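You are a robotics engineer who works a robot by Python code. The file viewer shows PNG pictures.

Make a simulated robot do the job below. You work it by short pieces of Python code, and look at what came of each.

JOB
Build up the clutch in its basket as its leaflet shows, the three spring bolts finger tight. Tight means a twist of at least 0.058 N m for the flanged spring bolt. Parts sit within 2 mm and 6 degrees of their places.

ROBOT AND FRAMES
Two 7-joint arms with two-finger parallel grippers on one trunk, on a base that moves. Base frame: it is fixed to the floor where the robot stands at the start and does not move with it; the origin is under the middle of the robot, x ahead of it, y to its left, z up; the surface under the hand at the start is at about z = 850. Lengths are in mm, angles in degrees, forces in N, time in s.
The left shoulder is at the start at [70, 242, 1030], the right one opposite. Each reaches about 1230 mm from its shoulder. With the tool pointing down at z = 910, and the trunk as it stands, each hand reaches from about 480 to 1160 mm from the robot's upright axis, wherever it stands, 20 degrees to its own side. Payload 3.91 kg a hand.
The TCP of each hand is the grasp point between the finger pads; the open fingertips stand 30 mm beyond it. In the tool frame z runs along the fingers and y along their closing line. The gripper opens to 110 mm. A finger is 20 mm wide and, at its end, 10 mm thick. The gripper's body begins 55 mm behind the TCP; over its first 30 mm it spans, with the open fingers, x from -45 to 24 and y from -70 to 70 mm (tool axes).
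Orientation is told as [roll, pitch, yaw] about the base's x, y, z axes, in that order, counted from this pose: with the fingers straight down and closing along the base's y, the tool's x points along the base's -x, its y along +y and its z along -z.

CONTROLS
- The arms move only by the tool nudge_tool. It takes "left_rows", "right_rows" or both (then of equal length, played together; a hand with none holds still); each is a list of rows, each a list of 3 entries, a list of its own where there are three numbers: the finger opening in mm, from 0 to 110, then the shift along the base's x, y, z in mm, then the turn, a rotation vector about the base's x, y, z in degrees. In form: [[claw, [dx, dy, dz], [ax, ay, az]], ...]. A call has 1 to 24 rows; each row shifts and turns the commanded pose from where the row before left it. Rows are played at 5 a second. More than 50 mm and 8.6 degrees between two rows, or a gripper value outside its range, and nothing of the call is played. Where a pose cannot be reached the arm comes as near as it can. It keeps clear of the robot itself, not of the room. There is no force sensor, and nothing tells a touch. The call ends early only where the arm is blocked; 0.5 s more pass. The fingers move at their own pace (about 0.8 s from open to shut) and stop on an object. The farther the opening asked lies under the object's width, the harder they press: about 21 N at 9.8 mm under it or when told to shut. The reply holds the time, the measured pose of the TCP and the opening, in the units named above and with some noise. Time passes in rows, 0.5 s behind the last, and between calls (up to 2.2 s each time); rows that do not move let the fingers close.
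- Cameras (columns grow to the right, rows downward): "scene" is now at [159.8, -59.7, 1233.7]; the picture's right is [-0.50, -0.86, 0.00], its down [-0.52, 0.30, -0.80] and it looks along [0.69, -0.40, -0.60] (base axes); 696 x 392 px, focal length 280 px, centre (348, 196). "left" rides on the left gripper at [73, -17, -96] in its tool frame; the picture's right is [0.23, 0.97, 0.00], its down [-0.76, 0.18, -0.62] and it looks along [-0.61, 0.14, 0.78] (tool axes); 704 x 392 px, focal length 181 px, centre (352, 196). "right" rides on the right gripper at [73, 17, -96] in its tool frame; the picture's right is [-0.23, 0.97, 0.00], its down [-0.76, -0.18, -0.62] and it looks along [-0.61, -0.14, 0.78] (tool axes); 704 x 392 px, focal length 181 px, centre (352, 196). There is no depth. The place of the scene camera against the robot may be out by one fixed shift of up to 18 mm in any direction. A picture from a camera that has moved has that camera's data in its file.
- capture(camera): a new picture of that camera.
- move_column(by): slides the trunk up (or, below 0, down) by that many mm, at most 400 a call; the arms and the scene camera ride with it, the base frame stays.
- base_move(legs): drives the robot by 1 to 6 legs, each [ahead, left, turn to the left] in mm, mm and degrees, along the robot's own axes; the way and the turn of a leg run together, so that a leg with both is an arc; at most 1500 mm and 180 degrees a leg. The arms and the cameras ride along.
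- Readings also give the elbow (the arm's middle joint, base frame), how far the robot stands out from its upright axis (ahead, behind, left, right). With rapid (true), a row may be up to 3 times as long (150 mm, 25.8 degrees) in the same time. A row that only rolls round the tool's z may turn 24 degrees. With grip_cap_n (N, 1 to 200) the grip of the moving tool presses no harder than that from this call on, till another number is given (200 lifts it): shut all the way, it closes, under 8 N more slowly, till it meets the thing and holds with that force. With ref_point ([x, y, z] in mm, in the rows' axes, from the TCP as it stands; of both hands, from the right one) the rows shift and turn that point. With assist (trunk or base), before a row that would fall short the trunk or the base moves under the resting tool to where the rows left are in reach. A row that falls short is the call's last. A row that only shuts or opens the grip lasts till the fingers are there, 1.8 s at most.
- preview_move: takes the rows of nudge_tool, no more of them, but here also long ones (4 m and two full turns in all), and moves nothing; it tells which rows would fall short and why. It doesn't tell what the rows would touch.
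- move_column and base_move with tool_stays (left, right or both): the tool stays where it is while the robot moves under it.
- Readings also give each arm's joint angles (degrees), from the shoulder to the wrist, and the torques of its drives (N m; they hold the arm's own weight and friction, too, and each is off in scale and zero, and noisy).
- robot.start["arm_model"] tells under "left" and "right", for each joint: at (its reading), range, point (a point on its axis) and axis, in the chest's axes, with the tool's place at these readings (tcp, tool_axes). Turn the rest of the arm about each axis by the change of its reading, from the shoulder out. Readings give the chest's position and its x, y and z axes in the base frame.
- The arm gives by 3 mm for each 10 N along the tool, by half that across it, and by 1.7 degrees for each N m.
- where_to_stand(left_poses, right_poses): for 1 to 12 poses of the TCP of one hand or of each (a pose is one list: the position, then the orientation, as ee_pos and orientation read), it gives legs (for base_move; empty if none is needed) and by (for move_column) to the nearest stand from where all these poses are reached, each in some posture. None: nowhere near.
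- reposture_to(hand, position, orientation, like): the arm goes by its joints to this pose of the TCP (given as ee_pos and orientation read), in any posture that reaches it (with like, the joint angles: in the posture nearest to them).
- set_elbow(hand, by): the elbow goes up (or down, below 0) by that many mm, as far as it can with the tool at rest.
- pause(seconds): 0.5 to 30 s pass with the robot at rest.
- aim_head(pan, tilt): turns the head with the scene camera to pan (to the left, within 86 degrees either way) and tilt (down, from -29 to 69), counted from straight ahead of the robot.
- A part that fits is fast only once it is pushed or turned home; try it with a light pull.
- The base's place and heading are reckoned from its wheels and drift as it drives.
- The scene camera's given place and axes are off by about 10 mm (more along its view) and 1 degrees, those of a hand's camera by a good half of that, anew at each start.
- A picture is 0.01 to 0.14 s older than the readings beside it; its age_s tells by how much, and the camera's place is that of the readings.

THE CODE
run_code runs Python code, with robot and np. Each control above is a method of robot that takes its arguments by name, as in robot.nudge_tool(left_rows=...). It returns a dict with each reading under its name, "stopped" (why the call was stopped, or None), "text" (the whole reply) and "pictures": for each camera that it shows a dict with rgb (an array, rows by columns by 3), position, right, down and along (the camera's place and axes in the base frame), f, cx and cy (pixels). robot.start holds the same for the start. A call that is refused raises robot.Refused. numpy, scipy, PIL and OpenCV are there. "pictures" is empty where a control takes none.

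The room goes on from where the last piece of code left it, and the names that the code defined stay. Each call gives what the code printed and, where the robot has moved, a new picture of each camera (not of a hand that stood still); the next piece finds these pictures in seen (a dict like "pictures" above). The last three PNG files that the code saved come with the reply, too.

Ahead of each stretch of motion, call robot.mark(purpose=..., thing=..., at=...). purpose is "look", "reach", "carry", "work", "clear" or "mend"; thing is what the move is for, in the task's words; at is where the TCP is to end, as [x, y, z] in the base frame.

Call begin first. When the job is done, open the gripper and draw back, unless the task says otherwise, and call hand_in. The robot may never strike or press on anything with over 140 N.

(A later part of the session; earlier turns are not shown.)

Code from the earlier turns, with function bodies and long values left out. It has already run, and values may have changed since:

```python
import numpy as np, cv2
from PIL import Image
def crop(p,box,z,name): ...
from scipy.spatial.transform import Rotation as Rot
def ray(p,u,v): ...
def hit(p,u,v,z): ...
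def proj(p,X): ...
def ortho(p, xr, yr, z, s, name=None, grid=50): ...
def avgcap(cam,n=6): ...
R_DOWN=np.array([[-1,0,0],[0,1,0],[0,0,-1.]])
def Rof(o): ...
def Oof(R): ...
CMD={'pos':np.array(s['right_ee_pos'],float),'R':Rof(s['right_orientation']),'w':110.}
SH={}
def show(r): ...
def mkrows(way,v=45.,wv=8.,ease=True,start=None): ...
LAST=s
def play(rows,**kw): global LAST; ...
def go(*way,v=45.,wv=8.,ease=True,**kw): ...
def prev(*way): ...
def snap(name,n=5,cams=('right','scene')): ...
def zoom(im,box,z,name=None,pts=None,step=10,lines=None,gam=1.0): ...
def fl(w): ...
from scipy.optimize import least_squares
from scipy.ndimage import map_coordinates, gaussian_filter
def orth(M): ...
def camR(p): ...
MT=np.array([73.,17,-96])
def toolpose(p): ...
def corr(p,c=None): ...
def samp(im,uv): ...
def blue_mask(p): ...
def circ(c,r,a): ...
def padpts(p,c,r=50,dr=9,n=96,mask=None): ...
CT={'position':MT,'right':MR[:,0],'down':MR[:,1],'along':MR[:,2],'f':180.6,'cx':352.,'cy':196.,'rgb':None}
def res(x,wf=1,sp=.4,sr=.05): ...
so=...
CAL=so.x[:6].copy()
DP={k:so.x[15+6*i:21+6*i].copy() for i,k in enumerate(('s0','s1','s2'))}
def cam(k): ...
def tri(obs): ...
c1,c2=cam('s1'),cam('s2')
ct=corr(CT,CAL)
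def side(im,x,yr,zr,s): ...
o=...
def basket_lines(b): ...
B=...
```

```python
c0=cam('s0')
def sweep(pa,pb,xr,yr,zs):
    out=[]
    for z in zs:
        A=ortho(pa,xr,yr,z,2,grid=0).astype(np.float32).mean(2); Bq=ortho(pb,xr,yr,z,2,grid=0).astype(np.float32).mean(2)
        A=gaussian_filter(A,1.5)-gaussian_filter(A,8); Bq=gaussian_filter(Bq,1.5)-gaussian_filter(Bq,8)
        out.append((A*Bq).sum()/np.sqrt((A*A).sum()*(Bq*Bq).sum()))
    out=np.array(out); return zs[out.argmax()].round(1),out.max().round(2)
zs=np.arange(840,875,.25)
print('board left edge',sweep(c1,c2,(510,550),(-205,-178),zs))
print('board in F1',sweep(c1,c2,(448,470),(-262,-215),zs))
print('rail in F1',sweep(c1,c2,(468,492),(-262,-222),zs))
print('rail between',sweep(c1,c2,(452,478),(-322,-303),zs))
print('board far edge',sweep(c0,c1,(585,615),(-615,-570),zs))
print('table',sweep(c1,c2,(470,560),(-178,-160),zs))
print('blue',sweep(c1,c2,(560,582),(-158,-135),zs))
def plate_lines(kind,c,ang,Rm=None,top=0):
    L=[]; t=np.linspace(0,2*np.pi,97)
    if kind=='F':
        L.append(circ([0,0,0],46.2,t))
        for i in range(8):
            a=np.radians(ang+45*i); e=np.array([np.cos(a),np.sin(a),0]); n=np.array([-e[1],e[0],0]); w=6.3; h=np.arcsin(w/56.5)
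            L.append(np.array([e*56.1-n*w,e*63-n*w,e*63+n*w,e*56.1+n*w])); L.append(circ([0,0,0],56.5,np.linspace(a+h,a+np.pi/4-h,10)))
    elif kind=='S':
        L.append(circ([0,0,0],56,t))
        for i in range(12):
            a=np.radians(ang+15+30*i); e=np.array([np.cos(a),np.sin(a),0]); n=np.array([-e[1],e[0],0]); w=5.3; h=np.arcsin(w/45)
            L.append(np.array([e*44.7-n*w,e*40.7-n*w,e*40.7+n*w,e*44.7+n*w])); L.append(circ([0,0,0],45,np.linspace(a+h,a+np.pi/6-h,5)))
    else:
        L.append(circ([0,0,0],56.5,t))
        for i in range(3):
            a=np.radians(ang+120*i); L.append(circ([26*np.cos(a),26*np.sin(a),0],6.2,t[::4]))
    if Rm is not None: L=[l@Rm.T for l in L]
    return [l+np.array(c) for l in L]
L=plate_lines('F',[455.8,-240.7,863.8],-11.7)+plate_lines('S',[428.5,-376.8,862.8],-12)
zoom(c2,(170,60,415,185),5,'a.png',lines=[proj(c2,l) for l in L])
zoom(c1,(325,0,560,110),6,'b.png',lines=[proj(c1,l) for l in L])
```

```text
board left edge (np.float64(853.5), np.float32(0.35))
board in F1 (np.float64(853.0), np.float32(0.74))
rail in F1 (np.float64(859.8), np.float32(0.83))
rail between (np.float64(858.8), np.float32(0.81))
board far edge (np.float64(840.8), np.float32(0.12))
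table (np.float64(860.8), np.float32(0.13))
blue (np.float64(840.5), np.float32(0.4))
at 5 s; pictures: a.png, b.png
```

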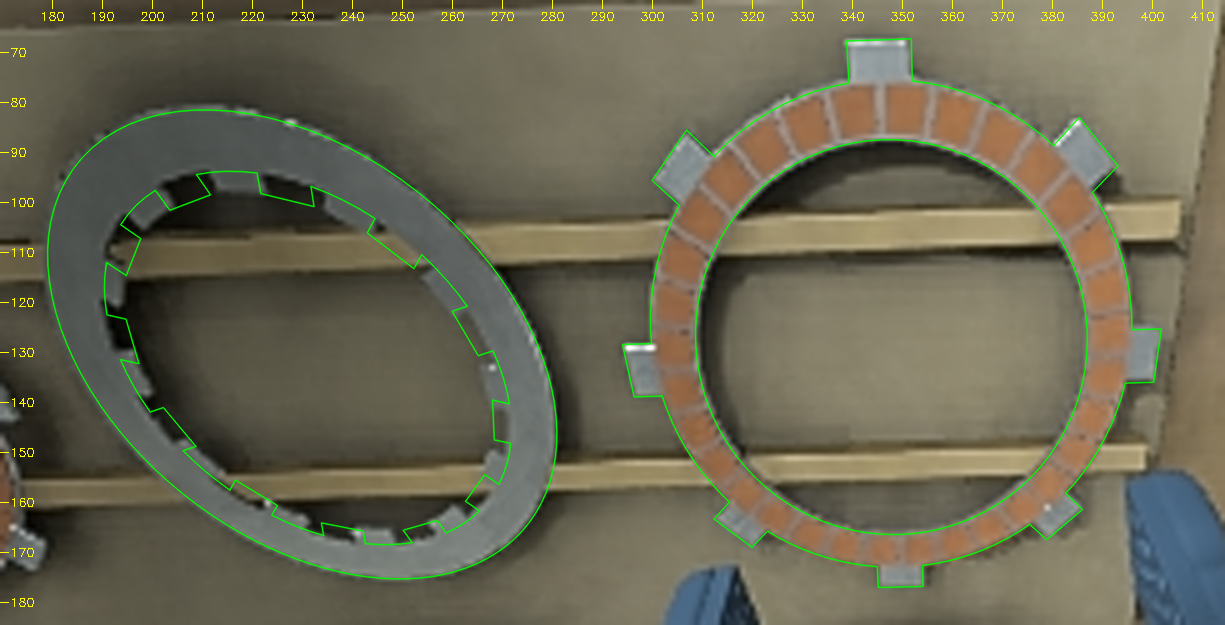

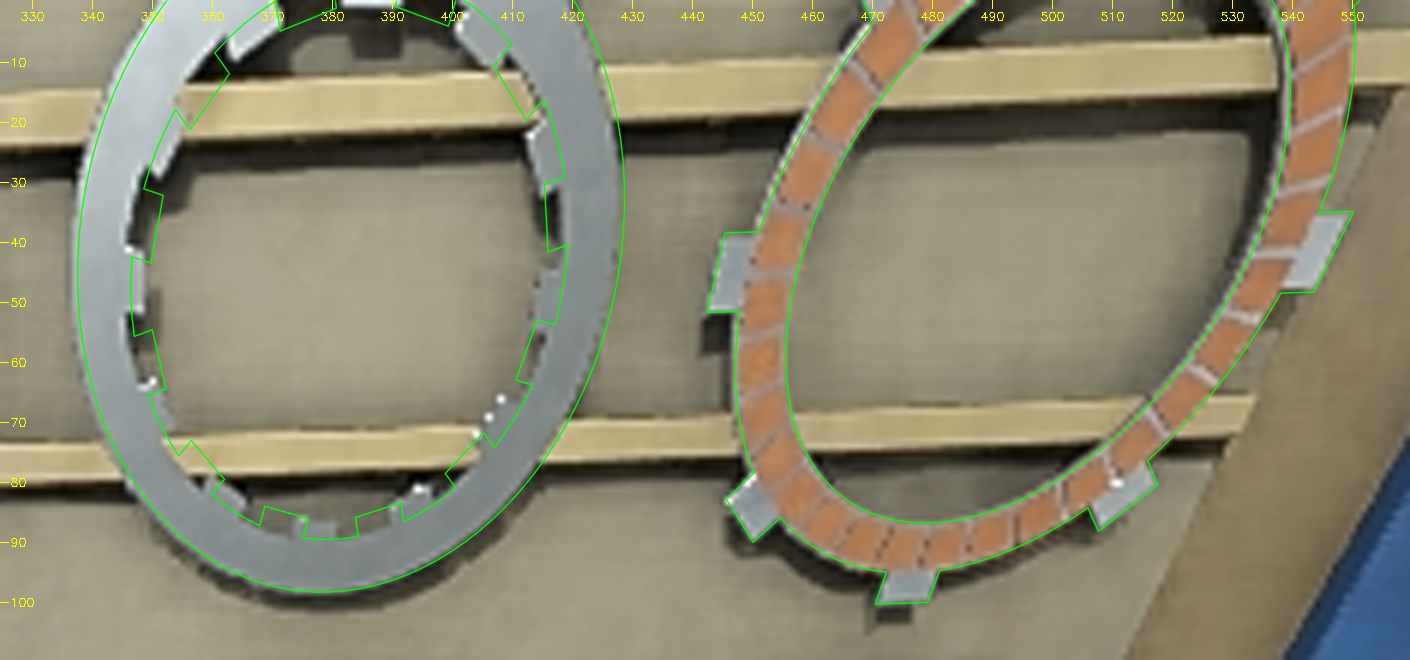

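```python
def densify(L,step=1.5,trim=.7):
    P=[];T=[]
    for l in L:
        l=np.asarray(l,float)
        for a,b in zip(l[:-1],l[1:]):
            n=np.linalg.norm(b-a); t=(b-a)/n
            sharp=len(l)<=4
            m=max(int(n/step),1)
            ss=(np.arange(m)+.5)/m*n
            if sharp: ss=ss[(ss>trim)&(ss<n-trim)]
            for s_ in ss: P.append(a+t*s_); T.append(t)
    return np.array(P),np.array(T)
def findedges(p,P,T,rng=2.5,mask=None,thr=5):
    uv=proj(p,P); t=proj(p,P+T*.1)-uv; t/=np.linalg.norm(t,axis=1)[:,None]; n=np.stack([-t[:,1],t[:,0]],1)
    ss=np.arange(-rng-1,rng+1.01,.25)
    im=np.minimum(p['rgb'],205)
    S=np.mean([samp(im,uv[:,None]+ss[None,:,None]*n[:,None]+o*t[:,None]) for o in(-.6,0,.6)],0)
    G=S[:,4:]-S[:,:-4]; sc=ss[2:-2]
    lum=G.mean(2); ch=G-lum[...,None]
    g=np.sqrt(lum**2+3*(ch**2).sum(2))
    gw=g*np.exp(-.5*(sc/(rng*.9))**2)
    i=gw[:,2:-2].argmax(1)+2; k=np.arange(len(P))
    idx=i[:,None]+np.arange(-2,3); w=np.clip(g[k[:,None],idx]-.6*g[k,i][:,None],0,None)+1e-9
    off=(w*sc[idx]).sum(1)/w.sum(1)
    H,W=p['rgb'].shape[:2]
    ok=(g[k,i]>thr)&(uv[:,0]>3)&(uv[:,0]<W-4)&(uv[:,1]>3)&(uv[:,1]<H-4)&(i>2)&(i<len(sc)-3)
    if mask is not None: ok&=~mask[np.clip(uv[:,1],0,H-1).astype(int),np.clip(uv[:,0],0,W-1).astype(int)]
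    return uv+off[:,None]*n,n,ok
def poseR(x): return Rot.from_rotvec([x[4],x[5],0],degrees=True).as_matrix()@Rot.from_euler('z',x[3],degrees=True).as_matrix()
def fitpose(ps,L,x0,free=(0,1,3),masks=None,rngs=(3.5,2.5,1.5,1.2),pri=None,verbose=True):
    P,T=densify(L); x=np.array(list(x0)+[0]*(6-len(x0)),float); free=list(free); xi=x.copy()
    for rng in rngs:
        R=poseR(x); E=[findedges(p,P@R.T+x[:3],T@R.T,rng,None if masks is None else masks[j]) for j,p in enumerate(ps)]
        def f(y):
            z=x.copy(); z[free]=y; X=P@poseR(z).T+z[:3]
            o=[((proj(p,X[ok])-e[ok])*n[ok]).sum(1) for p,(e,n,ok) in zip(ps,E)]
            return np.concatenate(o)
        so=least_squares(f,x[free],loss='cauchy',f_scale=.5); x[free]=so.x
    if verbose: print('fit',x.round(2),'n',len(so.fun),'mad',np.median(abs(so.fun)).round(2))
    return x
def fmask(p,w):
    # fingers and body in the hand picture
    m=np.zeros(p['rgb'].shape[:2],np.uint8)
    for sg in(1,-1):
        for (z0,z1,th) in((0,31,10),(-60,4,15)):
            q=proj(ct,[[x,sg*(w/2+y),z] for x in(-10,10) for y in(0,th) for z in(z0,z1)])
            cv2.fillConvexPoly(m,cv2.convexHull(q.round().astype(np.int32)),1)
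    H,W=m.shape; U,V=np.meshgrid(np.arange(W),np.arange(H)); m[(V>266-(U-200)*0.135)&(U>185)&(U<580)]=1
    return cv2.dilate(m,np.ones((5,5),np.uint8))>0
def xf(L,x): 
    x=np.array(list(x)+[0]*(6-len(x)),float); R=poseR(x); return [np.asarray(l)@R.T+x[:3] for l in L]
LF=plate_lines('F',[0,0,0],0); LS=plate_lines('S',[0,0,0],0); LP=plate_lines('P',[0,0,0],0)
m1,m2=fmask(c1,110),fmask(c2,60)
OBJ={}
for n,L_,x in [('F1',LF,[455.8,-240.7,863.3,-11.7]),('F2',LF,[566,-405.7,863.3,10.5]),('F3',LF,[400.6,-515.4,863.3,-12]),('S1',LS,[428.5,-377.5,862.5,3]),('S2',LS,[593.5,-269,862.5,-12]),('P',LP,[538.5,-542.5,864.5,-12])]:
    print(n); OBJ[n]=fitpose([c1,c2],L_,x,free=(0,1,2,3),masks=[m1,m2])
LL=sum([xf({'F':LF,'S':LS,'P':LP}[n[0]],x) for n,x in OBJ.items()],[])
zoom(c1,(205,0,560,195),4,'a.png',lines=[proj(c1,l) for l in LL])
zoom(c2,(135,150,400,250),5,'b.png',lines=[proj(c2,l) for l in LL])
OFF=toolpose(SH['s2']['right'])[0]-CMD['pos']; print(OFF)
```

```text
F1
fit [ 456.08 -240.61  862.47  -11.36    0.      0.  ] n 797 mad 0.23
F2
fit [ 566.03 -405.67  863.03   10.57    0.      0.  ] n 739 mad 0.2
F3
fit [ 400.91 -515.08  863.32  -12.44    0.      0.  ] n 825 mad 0.27
S1
fit [ 4.2826e+02 -3.7795e+02  8.6229e+02 -3.8000e-01  0.0000e+00  0.0000e+00] n 755 mad 0.2
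S2
fit [ 592.97 -268.18  862.42   -8.35    0.      0.  ] n 629 mad 0.19
P
fit [ 538.37 -543.58  864.07  -11.79    0.      0.  ] n 512 mad 0.2
[-1.39171778  2.07198194  1.73564546]
at 5 s; pictures: a.png, b.png
```

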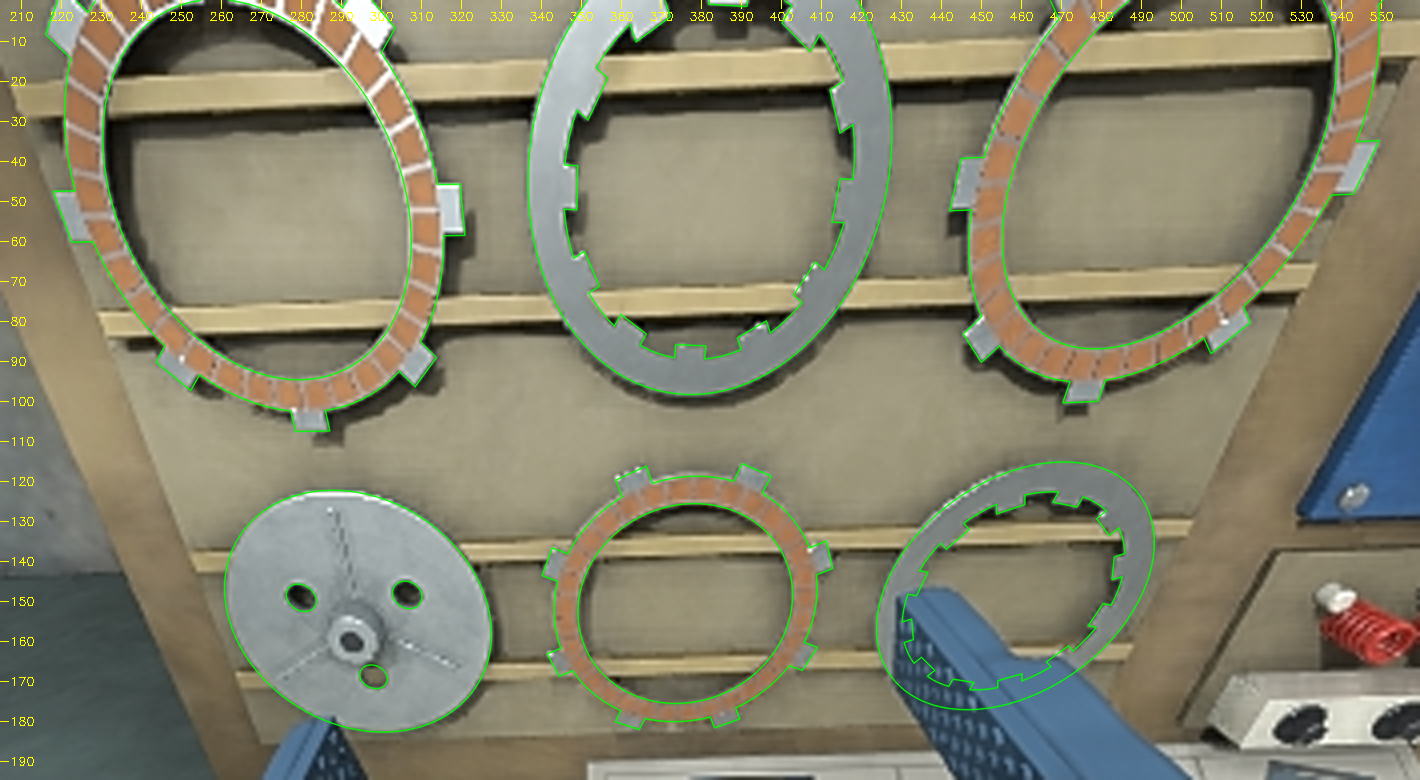

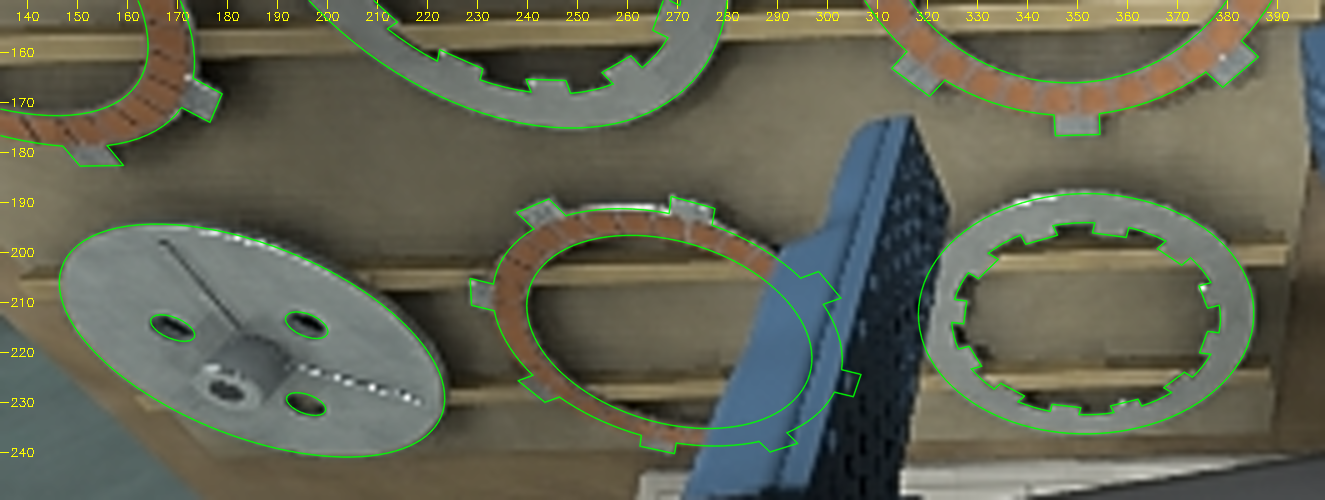

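```python
def mv(way,w=None,**kw):
    """way in true coords (offset OFF applied); opening w is set at the first row"""
    if w is not None: CMD['w']=float(w)
    return go(*[(np.array(q[0],float)-OFF,q[1] if np.ndim(q[1]) else [0,0,q[1]],None)+tuple(q[2:]) for q in way],**kw)
def look(name,cams=('right','scene')):
    d=snap(name,cams=cams); t,R=toolpose(d['right']); d['t']=t; d['R']=R
    print(name,'tool',t.round(2),Oof(R).round(2),'minus cmd',(t-CMD['pos']).round(2),'w',LAST['right_width'])
    return cam(name),t,R,fmask(d['right'],LAST['right_width'])
robot.mark(purpose='reach',thing='first friction plate',at=[456,-241,887.5])
r=mv([([455.8,-240.7,904],-12)],v=35)
c,t,R,m=look('f1a')
x=fitpose([c],LF,OBJ['F1'],free=(0,1,2,3),masks=[m])
x6=fitpose([c],LF,x,free=range(6),masks=[m])
zoom(c,(240,40,480,230),5,'a.png',lines=[proj(c,l) for l in xf(LF,x)])
```

```text
t 6.1 stop None pos [457.6, -240.1, 918.8] ori [-0.2, 0.3, -9.9] w 60.3 | cmd [ 457.2 -242.8  902.3] [  0.   0. -12.] 60.0
   q [-24.0, 133.0, 28.6, 144.8, 112.4, -58.1, 78.0] tq [17.92, 29.4, 13.19, -7.68, -0.12, 0.51, 0.04] elb [255.6, -626.1, 1361.9] chest [8.2, -0.9, 1029.1]
f1a tool [ 458.25 -241.36  918.5 ] [-0.14  0.27 -9.99] minus cmd [ 1.06  1.41 16.23] w 60.3
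fit [ 457.27 -241.24  862.46  -11.37    0.      0.  ] n 359 mad 0.23
fit [ 4.5722e+02 -2.4128e+02  8.6265e+02 -1.1310e+01  2.5000e-01  2.3000e-01] n 360 mad 0.27
at 6 s; pictures: scene, right, a.png
```

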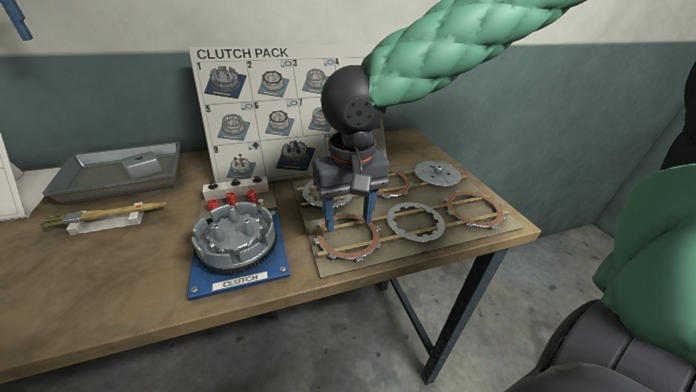

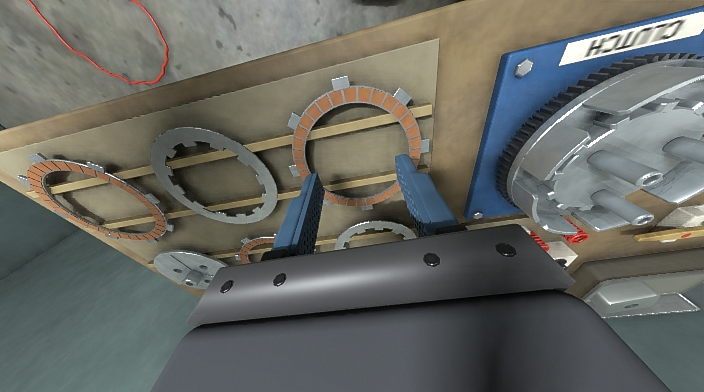

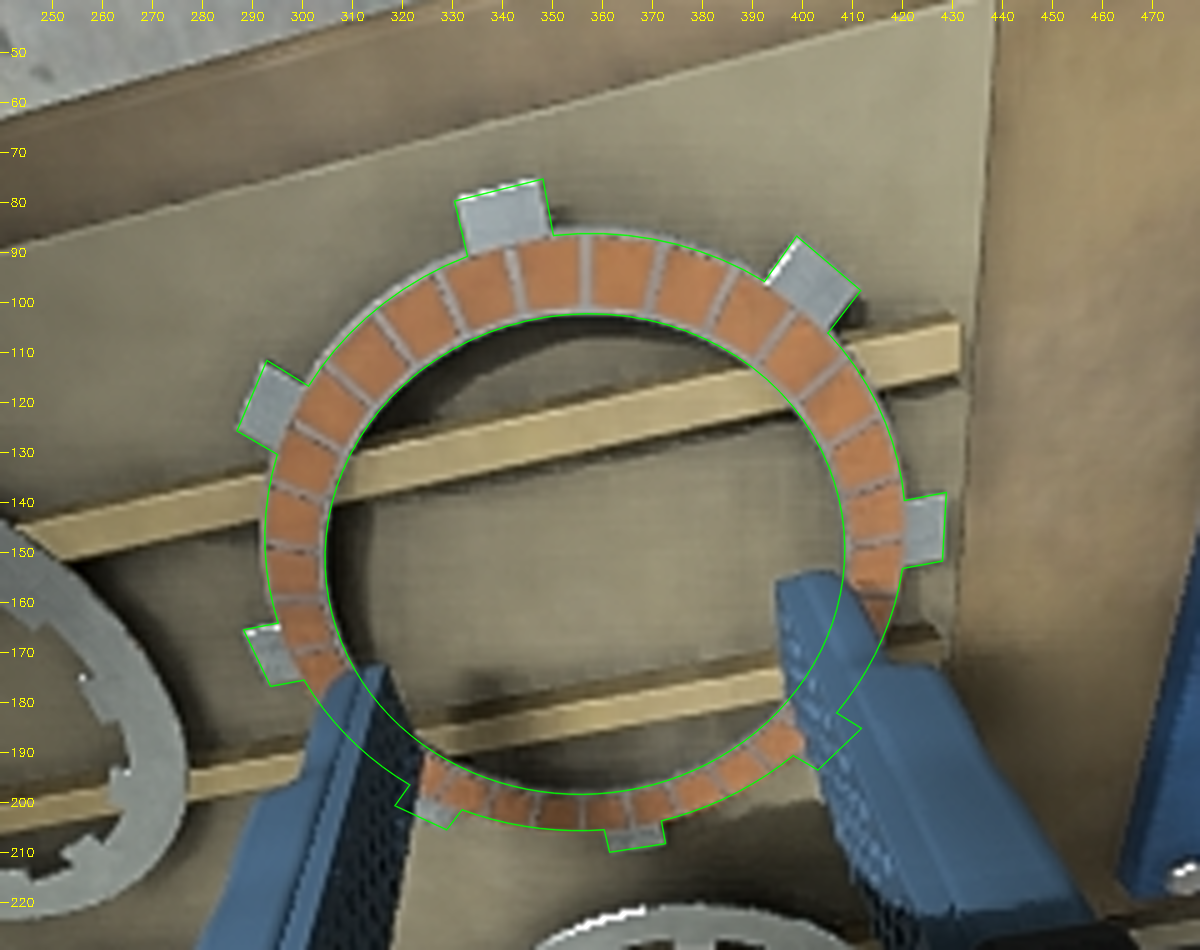

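```python
print(LAST['text'])
poses=[[456,-241,887,0,0,-12],[428,-378,887,0,0,0],[428,-378,970,0,0,0],[401,-515,887,0,0,-12],[401,-515,970,0,0,-12],[522,-60,925,0,0,-12],[690,-60,910,0,0,-12],[456,-241,980,0,0,-12]]
r=robot.where_to_stand(right_poses=poses); print(r['text'])
r=robot.preview_move(right_rows=[[60,[0,0,-15],[0,0,-2]],[60,[0,0,-15],[0,0,0]]]); print(r['text'])
```

```text
clock: 6.1
left_ee_pos: [880.0, 215.9, 1165.6]
left_orientation: [0.1, 0.2, 0.0]
left_width: 110.2
left_joint angles: [104.0, 33.6, -75.2, 75.9, -83.8, 114.3, -134.8]
left_joint torques: [50.32, -3.93, 14.96, -0.41, 0.04, 0.05, -0.54]
left_elbow: [527.8, 510.8, 1154.3]
right_ee_pos: [457.6, -240.1, 918.8]
right_orientation: [-0.2, 0.3, -9.9]
right_width: 60.3
right_joint angles: [-24.0, 133.0, 28.6, 144.8, 112.4, -58.1, 78.0]
right_joint torques: [17.92, 29.4, 13.19, -7.68, -0.12, 0.51, 0.04]
right_elbow: [255.6, -626.1, 1361.9]
right hand out of reach, approached as far as the arm can: row 4 (row 4: joint 4 at its end (1 is at the shoulder); short by 13.0 mm and 2.0 degrees)
right joints allow a turn about the tool's z of: [100.0, -250.0]
trunk travel left (down, up): [-475.0, 465.0]
robot x, y, heading: [1.4, 4.3, 0.1]
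stands out: [947.0, 270.0, 605.0, 721.0]
chest position: [8.2, -0.9, 1029.1]
chest axes: [[1.0, 0.0, -0.0084], [0.0, 1.0, 0.0004], [0.0084, -0.0004, 1.0]]
head pan, tilt: [-30.1, 36.3]
legs: []
by: -100.0
right hand would fall short: row 2 (row 2: joint 4 at its end (1 is at the shoulder); short by 15.0 mm and 0.0 degrees; the last pose is in reach with the trunk moved by -50.0 mm; with assist the robot looks for a place from which the rows are in reach)
at 6 s; pictures: scene
```

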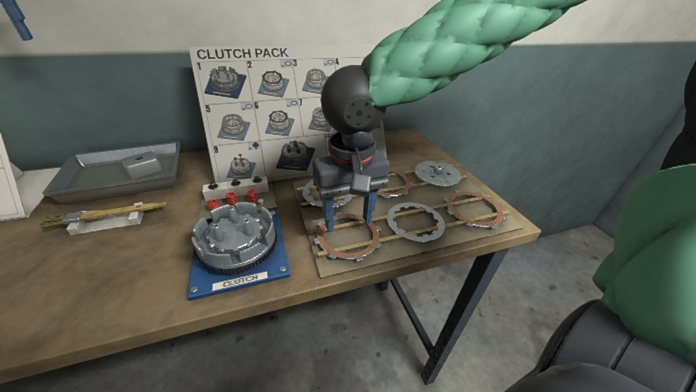

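```python
robot.mark(purpose='reach',thing='first friction plate',at=[456,-241,887.5])
r=robot.base_move(legs=[[-90,0,0]],tool_stays='right'); LAST=r; print(r['text'])
c,t,R,m=look('f1b')
x=fitpose([c],LF,OBJ['F1'],free=(0,1,2,3),masks=[m],rngs=(6,4,2.5,1.5,1.2))
x6=fitpose([c],LF,x,free=range(6),masks=[m])
xs=fitpose([c],LS,OBJ['S1']+x-OBJ['F1'],free=(0,1,2,3),masks=[m])
zoom(c,(140,40,480,230),4,'a.png',lines=[proj(c,l) for l in xf(LF,x)+xf(LS,xs)])
```

```text
clock: 8.6
left_ee_pos: [791.0, 211.9, 1163.2]
left_orientation: [0.1, 0.3, -0.1]
left_width: 110.2
left_joint angles: [103.9, 33.6, -75.2, 76.0, -83.9, 114.3, -134.8]
left_joint torques: [51.64, -3.21, 15.54, 0.81, 0.48, 0.43, -1.11]
left_elbow: [435.3, 507.3, 1151.7]
right_ee_pos: [457.0, -242.8, 916.8]
right_orientation: [-0.2, 0.4, -10.0]
right_width: 60.3
right_joint angles: [-30.5, 135.8, 31.0, 134.0, 114.3, -58.7, 71.5]
right_joint torques: [22.83, 25.77, 14.95, -7.31, -0.16, 0.37, 0.31]
right_elbow: [209.0, -604.7, 1361.6]
trunk travel left (down, up): [-475.0, 465.0]
robot x, y, heading: [-93.5, 0.8, -0.1]
stands out: [948.0, 270.0, 605.0, 701.0]
chest position: [-82.3, -1.9, 1029.4]
chest axes: [[1.0, -0.0022, -0.0097], [0.0023, 1.0, 0.0006], [0.0097, -0.0006, 1.0]]
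head pan, tilt: [-30.1, 36.3]
f1b tool [ 458.14 -244.5   916.82] [ -0.25   0.36 -10.06] minus cmd [ 0.95 -1.73 14.56] w 60.3
fit [ 456.87 -242.73  862.04  -11.32    0.      0.  ] n 359 mad 0.25
fit [ 4.5686e+02 -2.4275e+02  8.6205e+02 -1.1290e+01  1.0000e-01 -1.0000e-02] n 359 mad 0.24
fit [ 4.2844e+02 -3.7886e+02  8.6311e+02 -3.3000e-01  0.0000e+00  0.0000e+00] n 419 mad 0.18
at 9 s; pictures: scene, left, a.png
```

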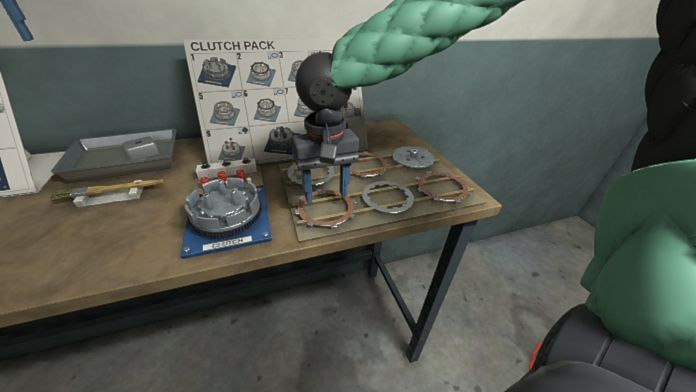

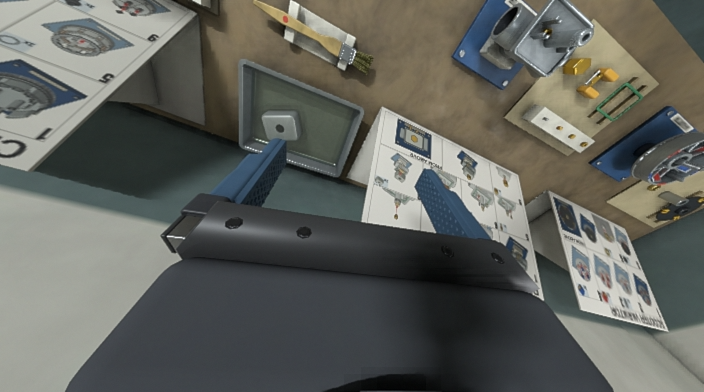

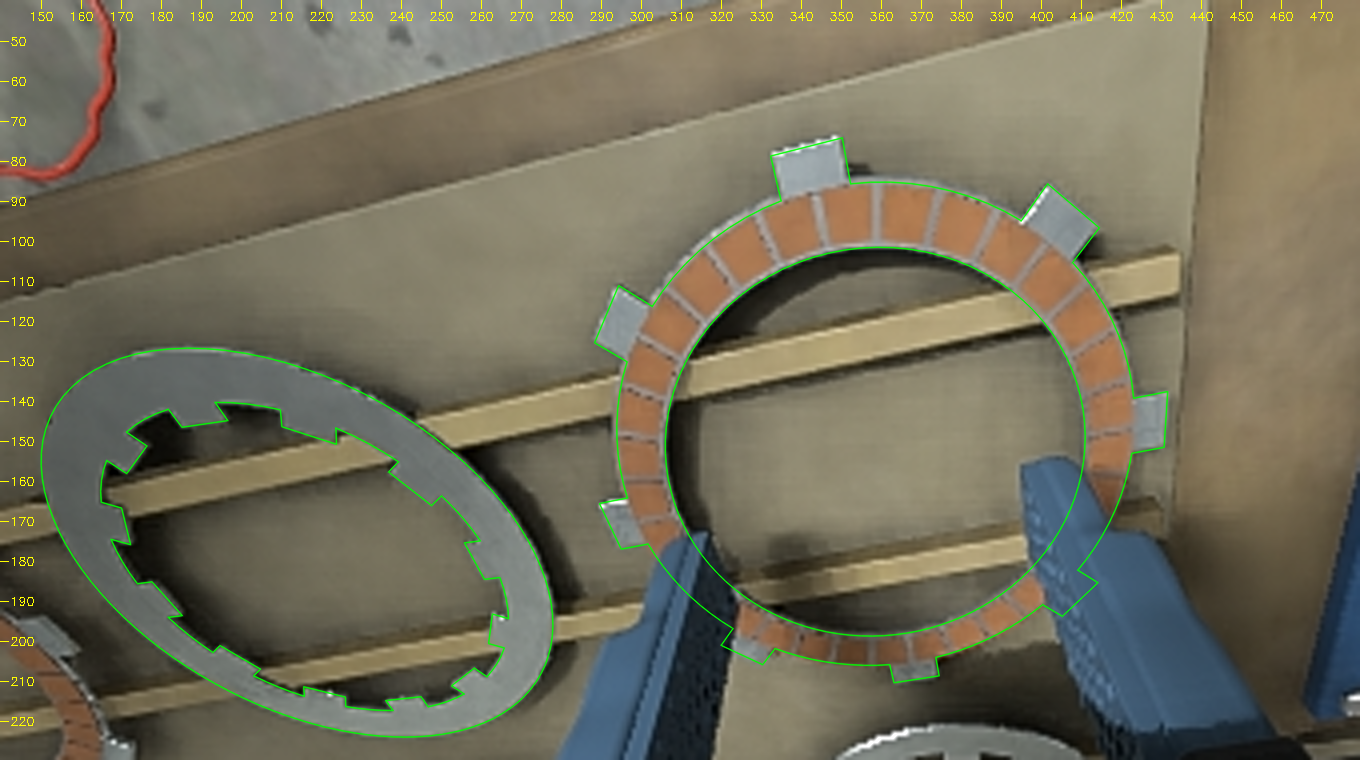

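```python
CMD['pos']=t.copy(); CMD['R']=R.copy(); OFF=np.zeros(3)
r=mv([([456.9,-242.7,887.3],-11.4)],v=15)
c,t,R,m=look('f1c')
x=fitpose([c],LF,x,free=(0,1,2,3),masks=[m])
def rel(x,t,R):
    x=np.array(x); q=R.T@(x[:3]-t); M=R_DOWN@R.T@poseR(x)
    e=Rot.from_matrix(M).as_euler('xyz',degrees=True)
    print('  in tool',q.round(2),'rel rpy',e.round(2)); return q,M
rel(x,t,R)
zoom(c,(240,60,480,250),5,'a.png',lines=[proj(c,l) for l in xf(LF,x)])
```

```text
t 9.4 stop None pos [455.7, -241.1, 886.5] ori [-0.2, -0.2, -11.3] w 60.3 | cmd [ 456.9 -242.7  887.3] [  0.    0.  -11.4] 60.0
   q [-34.7, 134.8, 32.3, 134.9, 109.2, -58.0, 76.3] tq [23.3, 24.31, 14.66, -6.68, -0.07, 0.39, 0.11] elb [230.0, -612.6, 1334.1] chest [-82.4, -1.7, 1029.1]
f1c tool [ 454.96 -240.74  888.  ] [ -0.23  -0.18 -11.32] minus cmd [-1.94  1.96  0.7 ] w 60.3
fit [ 455.05 -240.87  863.4   -11.27    0.      0.  ] n 347 mad 0.28
  in tool [-4.00e-02 -2.00e-02  2.46e+01] rel rpy [0.23 0.18 0.06]
at 9 s; pictures: scene, right, a.png
```

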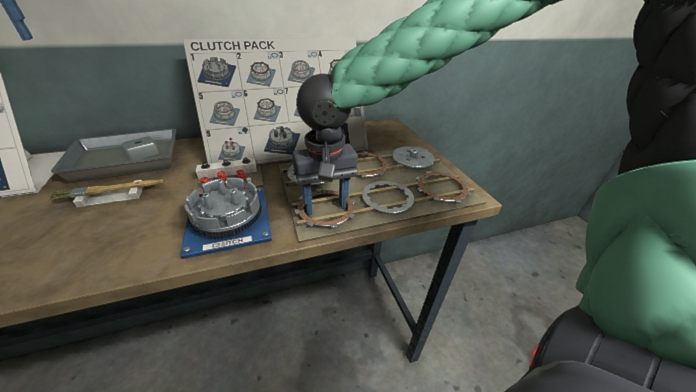

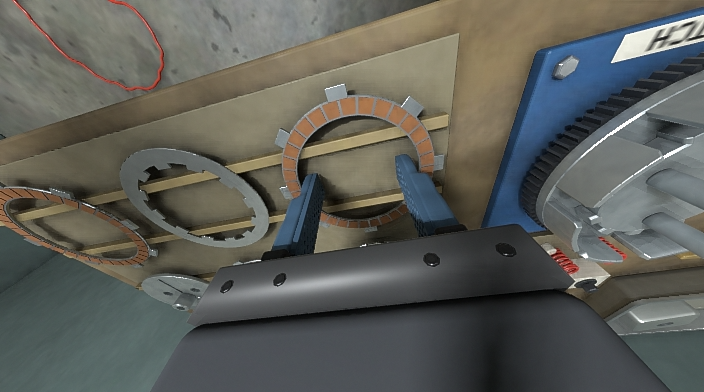

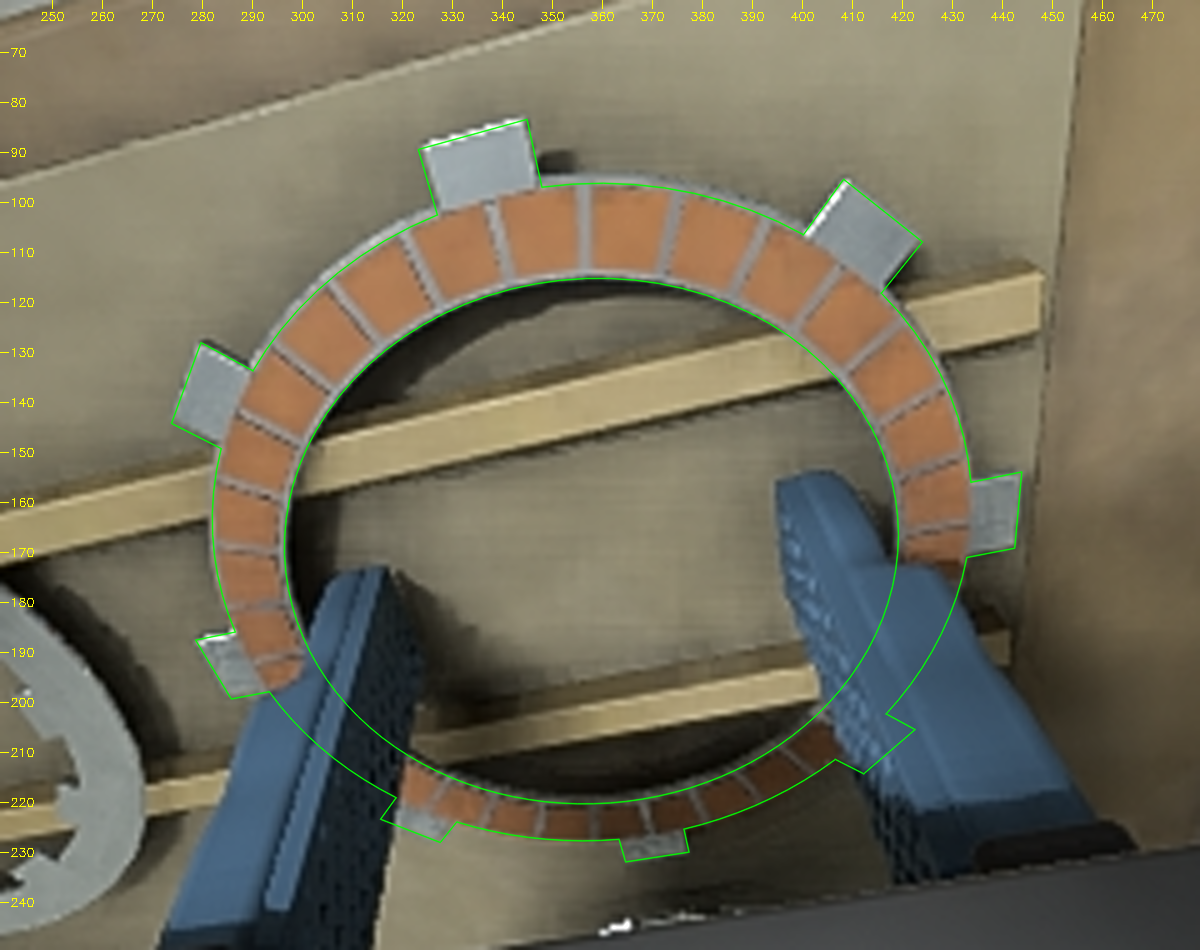

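```python
def grip(w,n=1,**kw): return play([[float(w),[0,0,0],[0,0,0]]]*n,**kw)
def look(name,cams=('right','scene')):
    # the commanded pose is steadier than the given one: place the camera by it
    d=snap(name,cams=cams); tg,Rg=toolpose(d['right']); t=CMD['pos'].copy(); R=Rg
    p=dict(d['right']); p['position']=t+R@MT; d['rc']=p; d['t']=t; d['R']=R
    print(name,'given-cmd',(tg-t).round(2),'read-cmd',(np.array(LAST['right_ee_pos'])-t).round(2),'ori',Oof(R).round(2),'w',LAST['right_width'])
    return corr(p),t,R,fmask(p,LAST['right_width'])
robot.mark(purpose='reach',thing='first friction plate',at=[457,-243,887])
r=grip(80)
if r['right_width']<77:
    robot.mark(purpose='carry',thing='first friction plate',at=[522,-61,926])
    r=mv([([458,-240,912],-11.4),([475,-195,965],-11.7)],v=30)
c,t,R,m=look('f1d')
def inhand(t,R,q,M):
    e=Rot.from_matrix(R@R_DOWN@M).as_euler('ZYX',degrees=True)
    return np.array([*(t+R@np.array(q)),e[0],0,0])
x=fitpose([c],LF,inhand(t,R,[0,0,24.6],np.eye(3)),free=range(6),masks=[m])
HQ,HM=rel(x,t,R)
zoom(c,(240,60,480,250),5,'a.png',lines=[proj(c,l) for l in xf(LF,x)])
```

```text
t 14.5 stop None pos [455.7, -240.9, 886.2] ori [-0.1, -0.1, -11.3] w 71.6 | cmd [ 456.9 -242.7  887.3] [  0.    0.  -11.4] 80.0
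   q [-34.7, 134.8, 32.3, 134.9, 109.2, -57.9, 76.3] tq [24.2, 25.27, 15.75, -7.53, 0.01, 0.36, 0.22] elb [229.8, -612.9, 1339.7] chest [-82.5, -1.9, 1029.0]
t 16.2 stop None pos [473.2, -193.7, 964.4] ori [0.2, -0.2, -11.7] w 71.6 | cmd [ 475. -195.  965.] [  0.    0.  -11.7] 80.0
   q [-34.4, 136.8, 42.4, 130.8, 117.7, -64.7, 76.5] tq [24.23, 22.27, 16.0, -8.62, -0.21, 0.47, 0.15] elb [234.4, -596.2, 1355.1] chest [-82.4, -1.9, 1029.1]
f1d given-cmd [-0.99  0.16 -0.42] read-cmd [-1.8  1.3 -0.6] ori [  0.11  -0.24 -11.92] w 71.6
fit [ 4.7418e+02 -1.9565e+02  9.4075e+02 -1.1830e+01  8.2000e-01 -9.0000e-01] n 322 mad 0.32
  in tool [ 0.77 -0.85 24.25] rel rpy [ 0.87 -0.47  0.09]
at 18 s; pictures: scene, right, a.png
```

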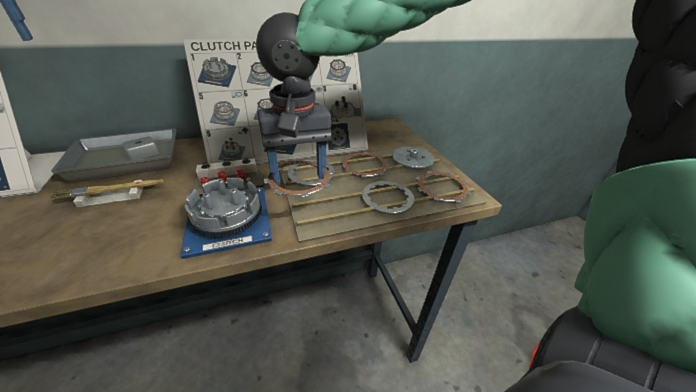

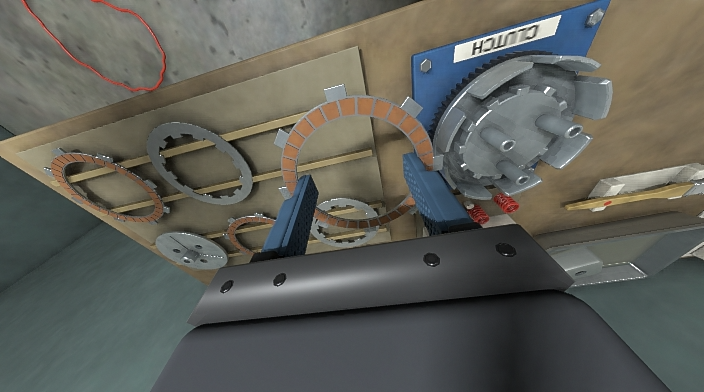

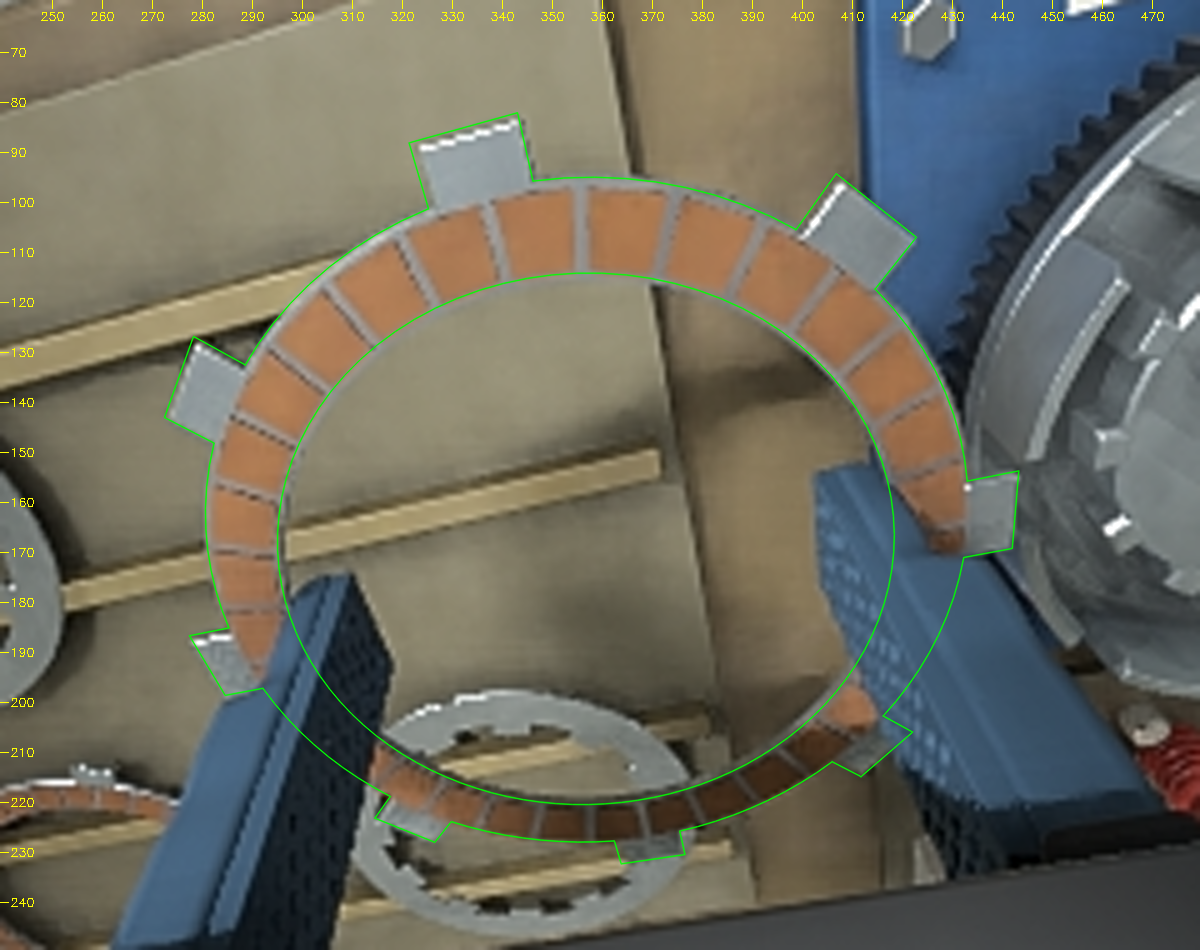

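```python
B0={'c':[0,0],'slot':0,'ri':59.2,'ro':62.2,'sw':15.6,'zw':11,'tooth':0,'zh':0,'tw':7.2,'rh':39.7,'rt':43.5,'post':0,'rp':26,'zp':29.7,'zf':-12.5,'pr':5.1}
def bmodel(b,hub=True,posts=True):
    L=[]
    for i in range(8):
        a0=np.radians(45*i); e=[]
        for r in(b['ri'],b['ro']):
            h=np.arcsin(b['sw']/2/r); e.append(circ([0,0,b['zw']],r,np.linspace(a0+h,a0+np.pi/4-h,12)))
        L+=e
        for j in(0,-1):
            for q in e: L.append(np.array([q[j],q[j]-[0,0,10]]))
    if hub:
        for i in range(12):
            a=np.radians(30*i); e=np.array([np.cos(a),np.sin(a),0]); t=np.array([-e[1],e[0],0]); w=b['tw']/2
            h=np.arcsin(w/b['rh']); r0=b['rh']*np.cos(h)
            L.append(np.array([e*r0-t*w,e*b['rt']-t*w,e*b['rt']+t*w,e*r0+t*w])); L.append(circ([0,0,0],b['rh'],np.linspace(a+h,a+np.pi/6-h,7)))
    if posts:
        for i in range(3):
            a=np.radians(120*i); o=[b['rp']*np.cos(a),b['rp']*np.sin(a)]
            L.append(circ([*o,b['zp']],b['pr'],np.linspace(0,2*np.pi,25))); L.append(circ([*o,b['zp']],3.,np.linspace(0,2*np.pi,19)))
    return L
def bsolid(Q,b=B0,e=.35):
    r=np.hypot(Q[...,0],Q[...,1]); a=np.arctan2(Q[...,1],Q[...,0]); z=Q[...,2]
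    da=(a+np.pi/8)%(np.pi/4)-np.pi/8
    s=(r>b['ri']+e)&(r<b['ro']-e)&(z<b['zw']-e)&(abs(r*np.sin(da))>b['sw']/2+e)
    s|=(r<b['rh']-e)&(z<-e)
    d3=(a+np.pi/3)%(2*np.pi/3)-np.pi/3
    s|=(np.hypot(r*np.cos(d3)-b['rp'],r*np.sin(d3))<b['pr']-e)&(z<b['zp']-e)
    return s
def visible(p,P,x,solid):
    o=poseR(x).T@(p['position']-x[:3]); d=o-P; d/=np.linalg.norm(d,axis=1)[:,None]
    return ~solid(P[:,None]+d[:,None]*np.arange(.5,120,.5)[None,:,None]).any(1)
def fitm(ps,P,T,x0,free=(0,1,3),masks=None,rngs=(3,2,1.5,1.2),solid=None,N=None,th=0,name='fit'):
    x=np.array(list(x0)+[0]*(6-len(x0)),float); free=list(free)
    for rng in rngs:
        R=poseR(x); E=[]
        for j,p in enumerate(ps):
            Pj=P.copy()
            if N is not None:
                o=R.T@(p['position']-x[:3]); Pj[((o-P)*N).sum(1)>0,2]-=th
            e,n,ok=findedges(p,Pj@R.T+x[:3],T@R.T,rng,None if masks is None else masks[j])
            if solid is not None: ok&=visible(p,Pj,x,solid)
            E.append((Pj[ok],e[ok],n[ok]))
        def f(y):
            z=x.copy(); z[free]=y; Rz=poseR(z)
            return np.concatenate([((proj(p,Q@Rz.T+z[:3])-e)*n).sum(1) for p,(Q,e,n) in zip(ps,E)])
        so=least_squares(f,x[free],loss='cauchy',f_scale=.5); x[free]=so.x
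    if name: print(name,np.round(x,2).tolist(),'n',len(so.fun),'mad',np.median(abs(so.fun)).round(2))
    fitm.E=E; fitm.cost=np.mean(np.log1p((so.fun/.5)**2))
    return x
def platePTN(kind):
    L=plate_lines(kind,[0,0,0],0); P,T=densify(L); N=np.stack([T[:,1],-T[:,0],0*T[:,0]],1); r=np.hypot(P[:,0],P[:,1])
    N[r<50]*=-1
    return P,T,N
PM={k:platePTN(k) for k in'FSP'}; TH={'F':2.6,'S':2.0,'P':3.5}
def fitplate(ps,kind,x0,masks,free=(0,1,2,3),**kw):
    P,T,N=PM[kind]; return fitm(ps,P,T,x0,free,masks,N=N,th=TH[kind],name=kind,**kw)
def pmask(p,x,r0=45,r1=64):
    m=np.zeros(p['rgb'].shape[:2],np.uint8); a=np.linspace(0,2*np.pi,90)
    q=[proj(p,l).round().astype(np.int32) for l in xf([circ([0,0,-1],r1,a),circ([0,0,-1],r0,a)],x)]
    cv2.fillPoly(m,q if r0>0 else q[:1],1); return cv2.dilate(m,np.ones((5,5),np.uint8))>0
PB,TB=densify(bmodel(B0))
for th in(1,2,2.5,3,3.5):
    TH['F']=th; x=fitplate([c],'F',x,[m],free=range(6)); print(th,fitm.cost); rel(x,t,R)
TH['F']=2.5
x=fitplate([c],'F',x,[m],free=range(6)); HQ,HM=rel(x,t,R)
xb0=fitm([c1,c2],PB,TB,[522.3,-60.3,894.2,-12],free=(0,1,2,3),masks=[m1,m2],solid=bsolid)
xb=fitm([c],PB,TB,xb0+[1.3,-2,0,0,0,0],free=(0,1,2,3),masks=[m|pmask(c,x)],solid=bsolid)
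zoom(c,(420,40,630,210),6,'a.png',lines=[proj(c,l) for l in xf(bmodel(B0),xb)],pts=fitm.E[0][1])
```

```text
F [474.24, -195.57, 940.24, -11.83, 0.53, -0.92] n 333 mad 0.34
1 0.5226072795782817
  in tool [ 0.73 -0.76 24.75] rel rpy [ 0.6  -0.55  0.09]
F [474.26, -195.55, 940.64, -12.06, 0.4, -0.82] n 337 mad 0.21
2 0.4379101372867454
  in tool [ 0.71 -0.74 24.36] rel rpy [ 0.46 -0.48 -0.14]
F [474.28, -195.61, 940.72, -12.12, 0.44, -0.99] n 340 mad 0.3
2.5 0.4888200244693552
  in tool [ 0.68 -0.79 24.28] rel rpy [ 0.53 -0.63 -0.2 ]
F [474.28, -195.69, 940.86, -12.11, 0.74, -1.17] n 337 mad 0.37
3 0.5928125858727743
  in tool [ 0.66 -0.87 24.14] rel rpy [ 0.86 -0.75 -0.19]
F [474.29, -195.78, 940.96, -12.0, 1.08, -1.35] n 337 mad 0.42
3.5 0.6730312987551883
  in tool [ 0.64 -0.95 24.03] rel rpy [ 1.23 -0.85 -0.09]
F [474.28, -195.61, 940.72, -12.11, 0.45, -0.98] n 339 mad 0.3
  in tool [ 0.68 -0.79 24.27] rel rpy [ 0.54 -0.62 -0.2 ]
fit [521.87, -61.04, 894.91, -11.37, 0.0, 0.0] n 1072 mad 0.32
fit [523.85, -61.94, 894.94, -12.09, 0.0, 0.0] n 605 mad 0.33
at 18 s; pictures: a.png
```

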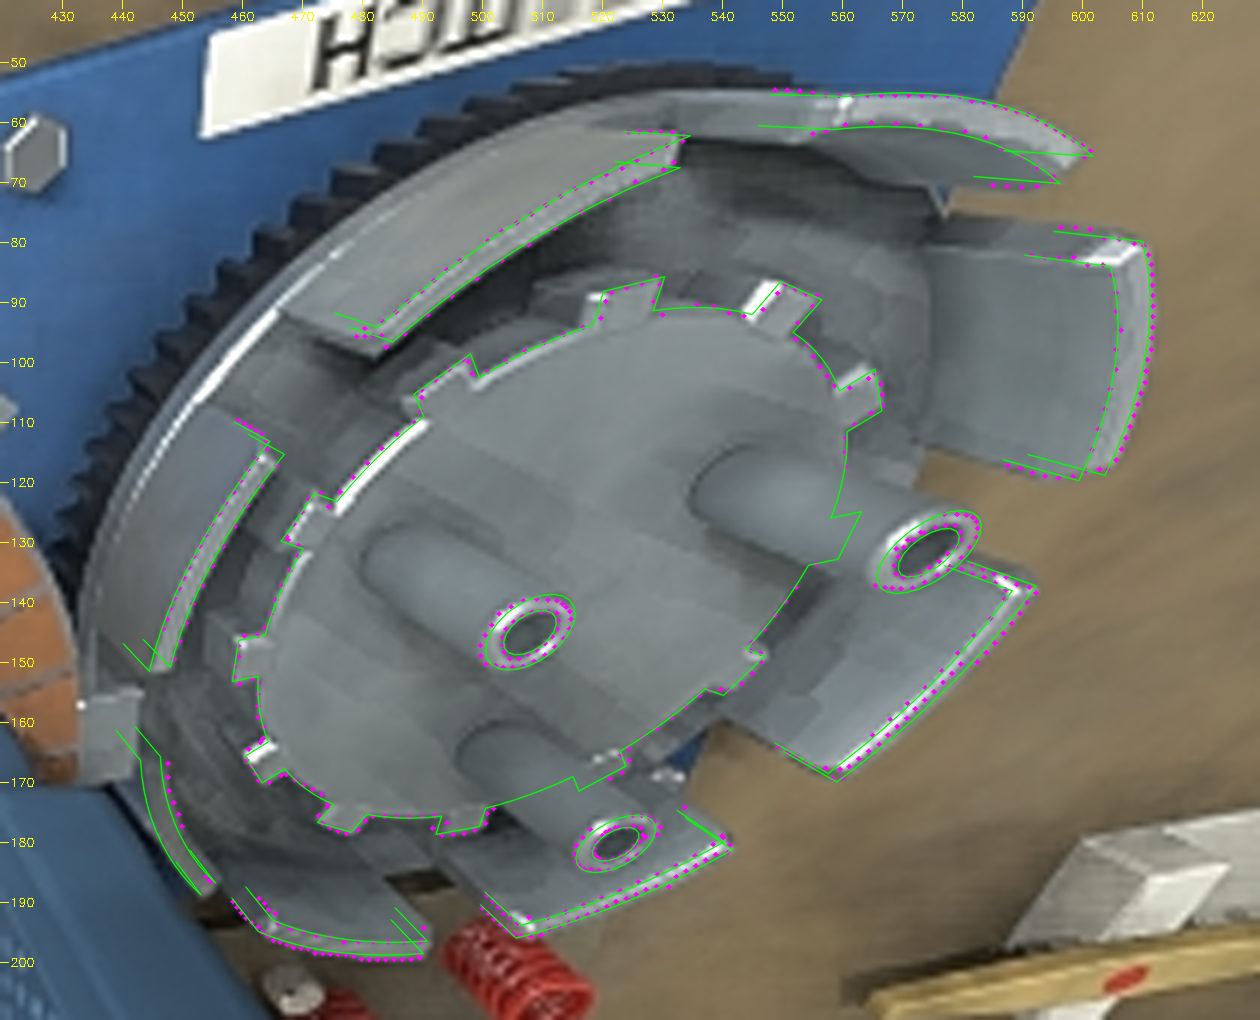

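```python
TH['F']=2.0
def tcp_for(xb,HQ,HM,ztop,dyaw=0):
    ry=Rot.from_matrix(HM).as_euler('xyz',degrees=True)[2]
    yaw=xb[3]+dyaw-ry; R=Rof([0,0,yaw]); p=np.array([xb[0],xb[1],ztop])-R@HQ
    return p,yaw
p,yaw=tcp_for(xb,HQ,HM,914); print(p,yaw)
robot.mark(purpose='carry',thing='first friction plate',at=[p[0],p[1],926])
r=mv([([p[0]-4,p[1]-10,966],yaw),([p[0],p[1],958],yaw,20),(p,yaw,15)],v=40)
c,t,R,m=look('f1e')
x=fitplate([c],'F',inhand(t,R,HQ,HM),[m],free=range(6)); HQ,HM=rel(x,t,R)
xb=fitm([c],PB,TB,xb,free=(0,1,2,3),masks=[m|pmask(c,x,45,57)],solid=bsolid)
zoom(c,(240,60,480,250),5,'a.png',lines=[proj(c,l) for l in xf(bmodel(B0),xb)],pts=fitm.E[0][1])
zoom(c,(240,60,480,250),5,'b.png')
```

```text
[524.68613015 -61.3082908  938.27174857] -11.892504098083691
t 20.0 stop None pos [522.5, -59.1, 937.3] ori [0.1, -0.3, -11.7] w 71.6 | cmd [524.7 -61.3 938.3] [  0.    0.  -11.9] 80.0
   q [-54.9, 146.3, 62.7, 121.9, 111.4, -70.4, 89.3] tq [30.96, 9.46, 18.46, -8.1, -0.24, 0.55, 0.26] elb [371.3, -515.6, 1287.6] chest [-80.6, -0.9, 1030.5]
f1e given-cmd [-2.19  1.33 -0.56] read-cmd [-2.19  2.21 -0.97] ori [  0.17  -0.13 -12.  ] w 71.6
F [524.58, -61.66, 914.14, -12.32, 0.07, 0.27] n 339 mad 0.2
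  in tool [ 0.09 -0.44 24.13] rel rpy [-0.16  0.41 -0.32]
fit [524.32, -62.49, 894.84, -12.17, 0.0, 0.0] n 312 mad 0.32
at 21 s; pictures: scene, right, a.png, b.png
```

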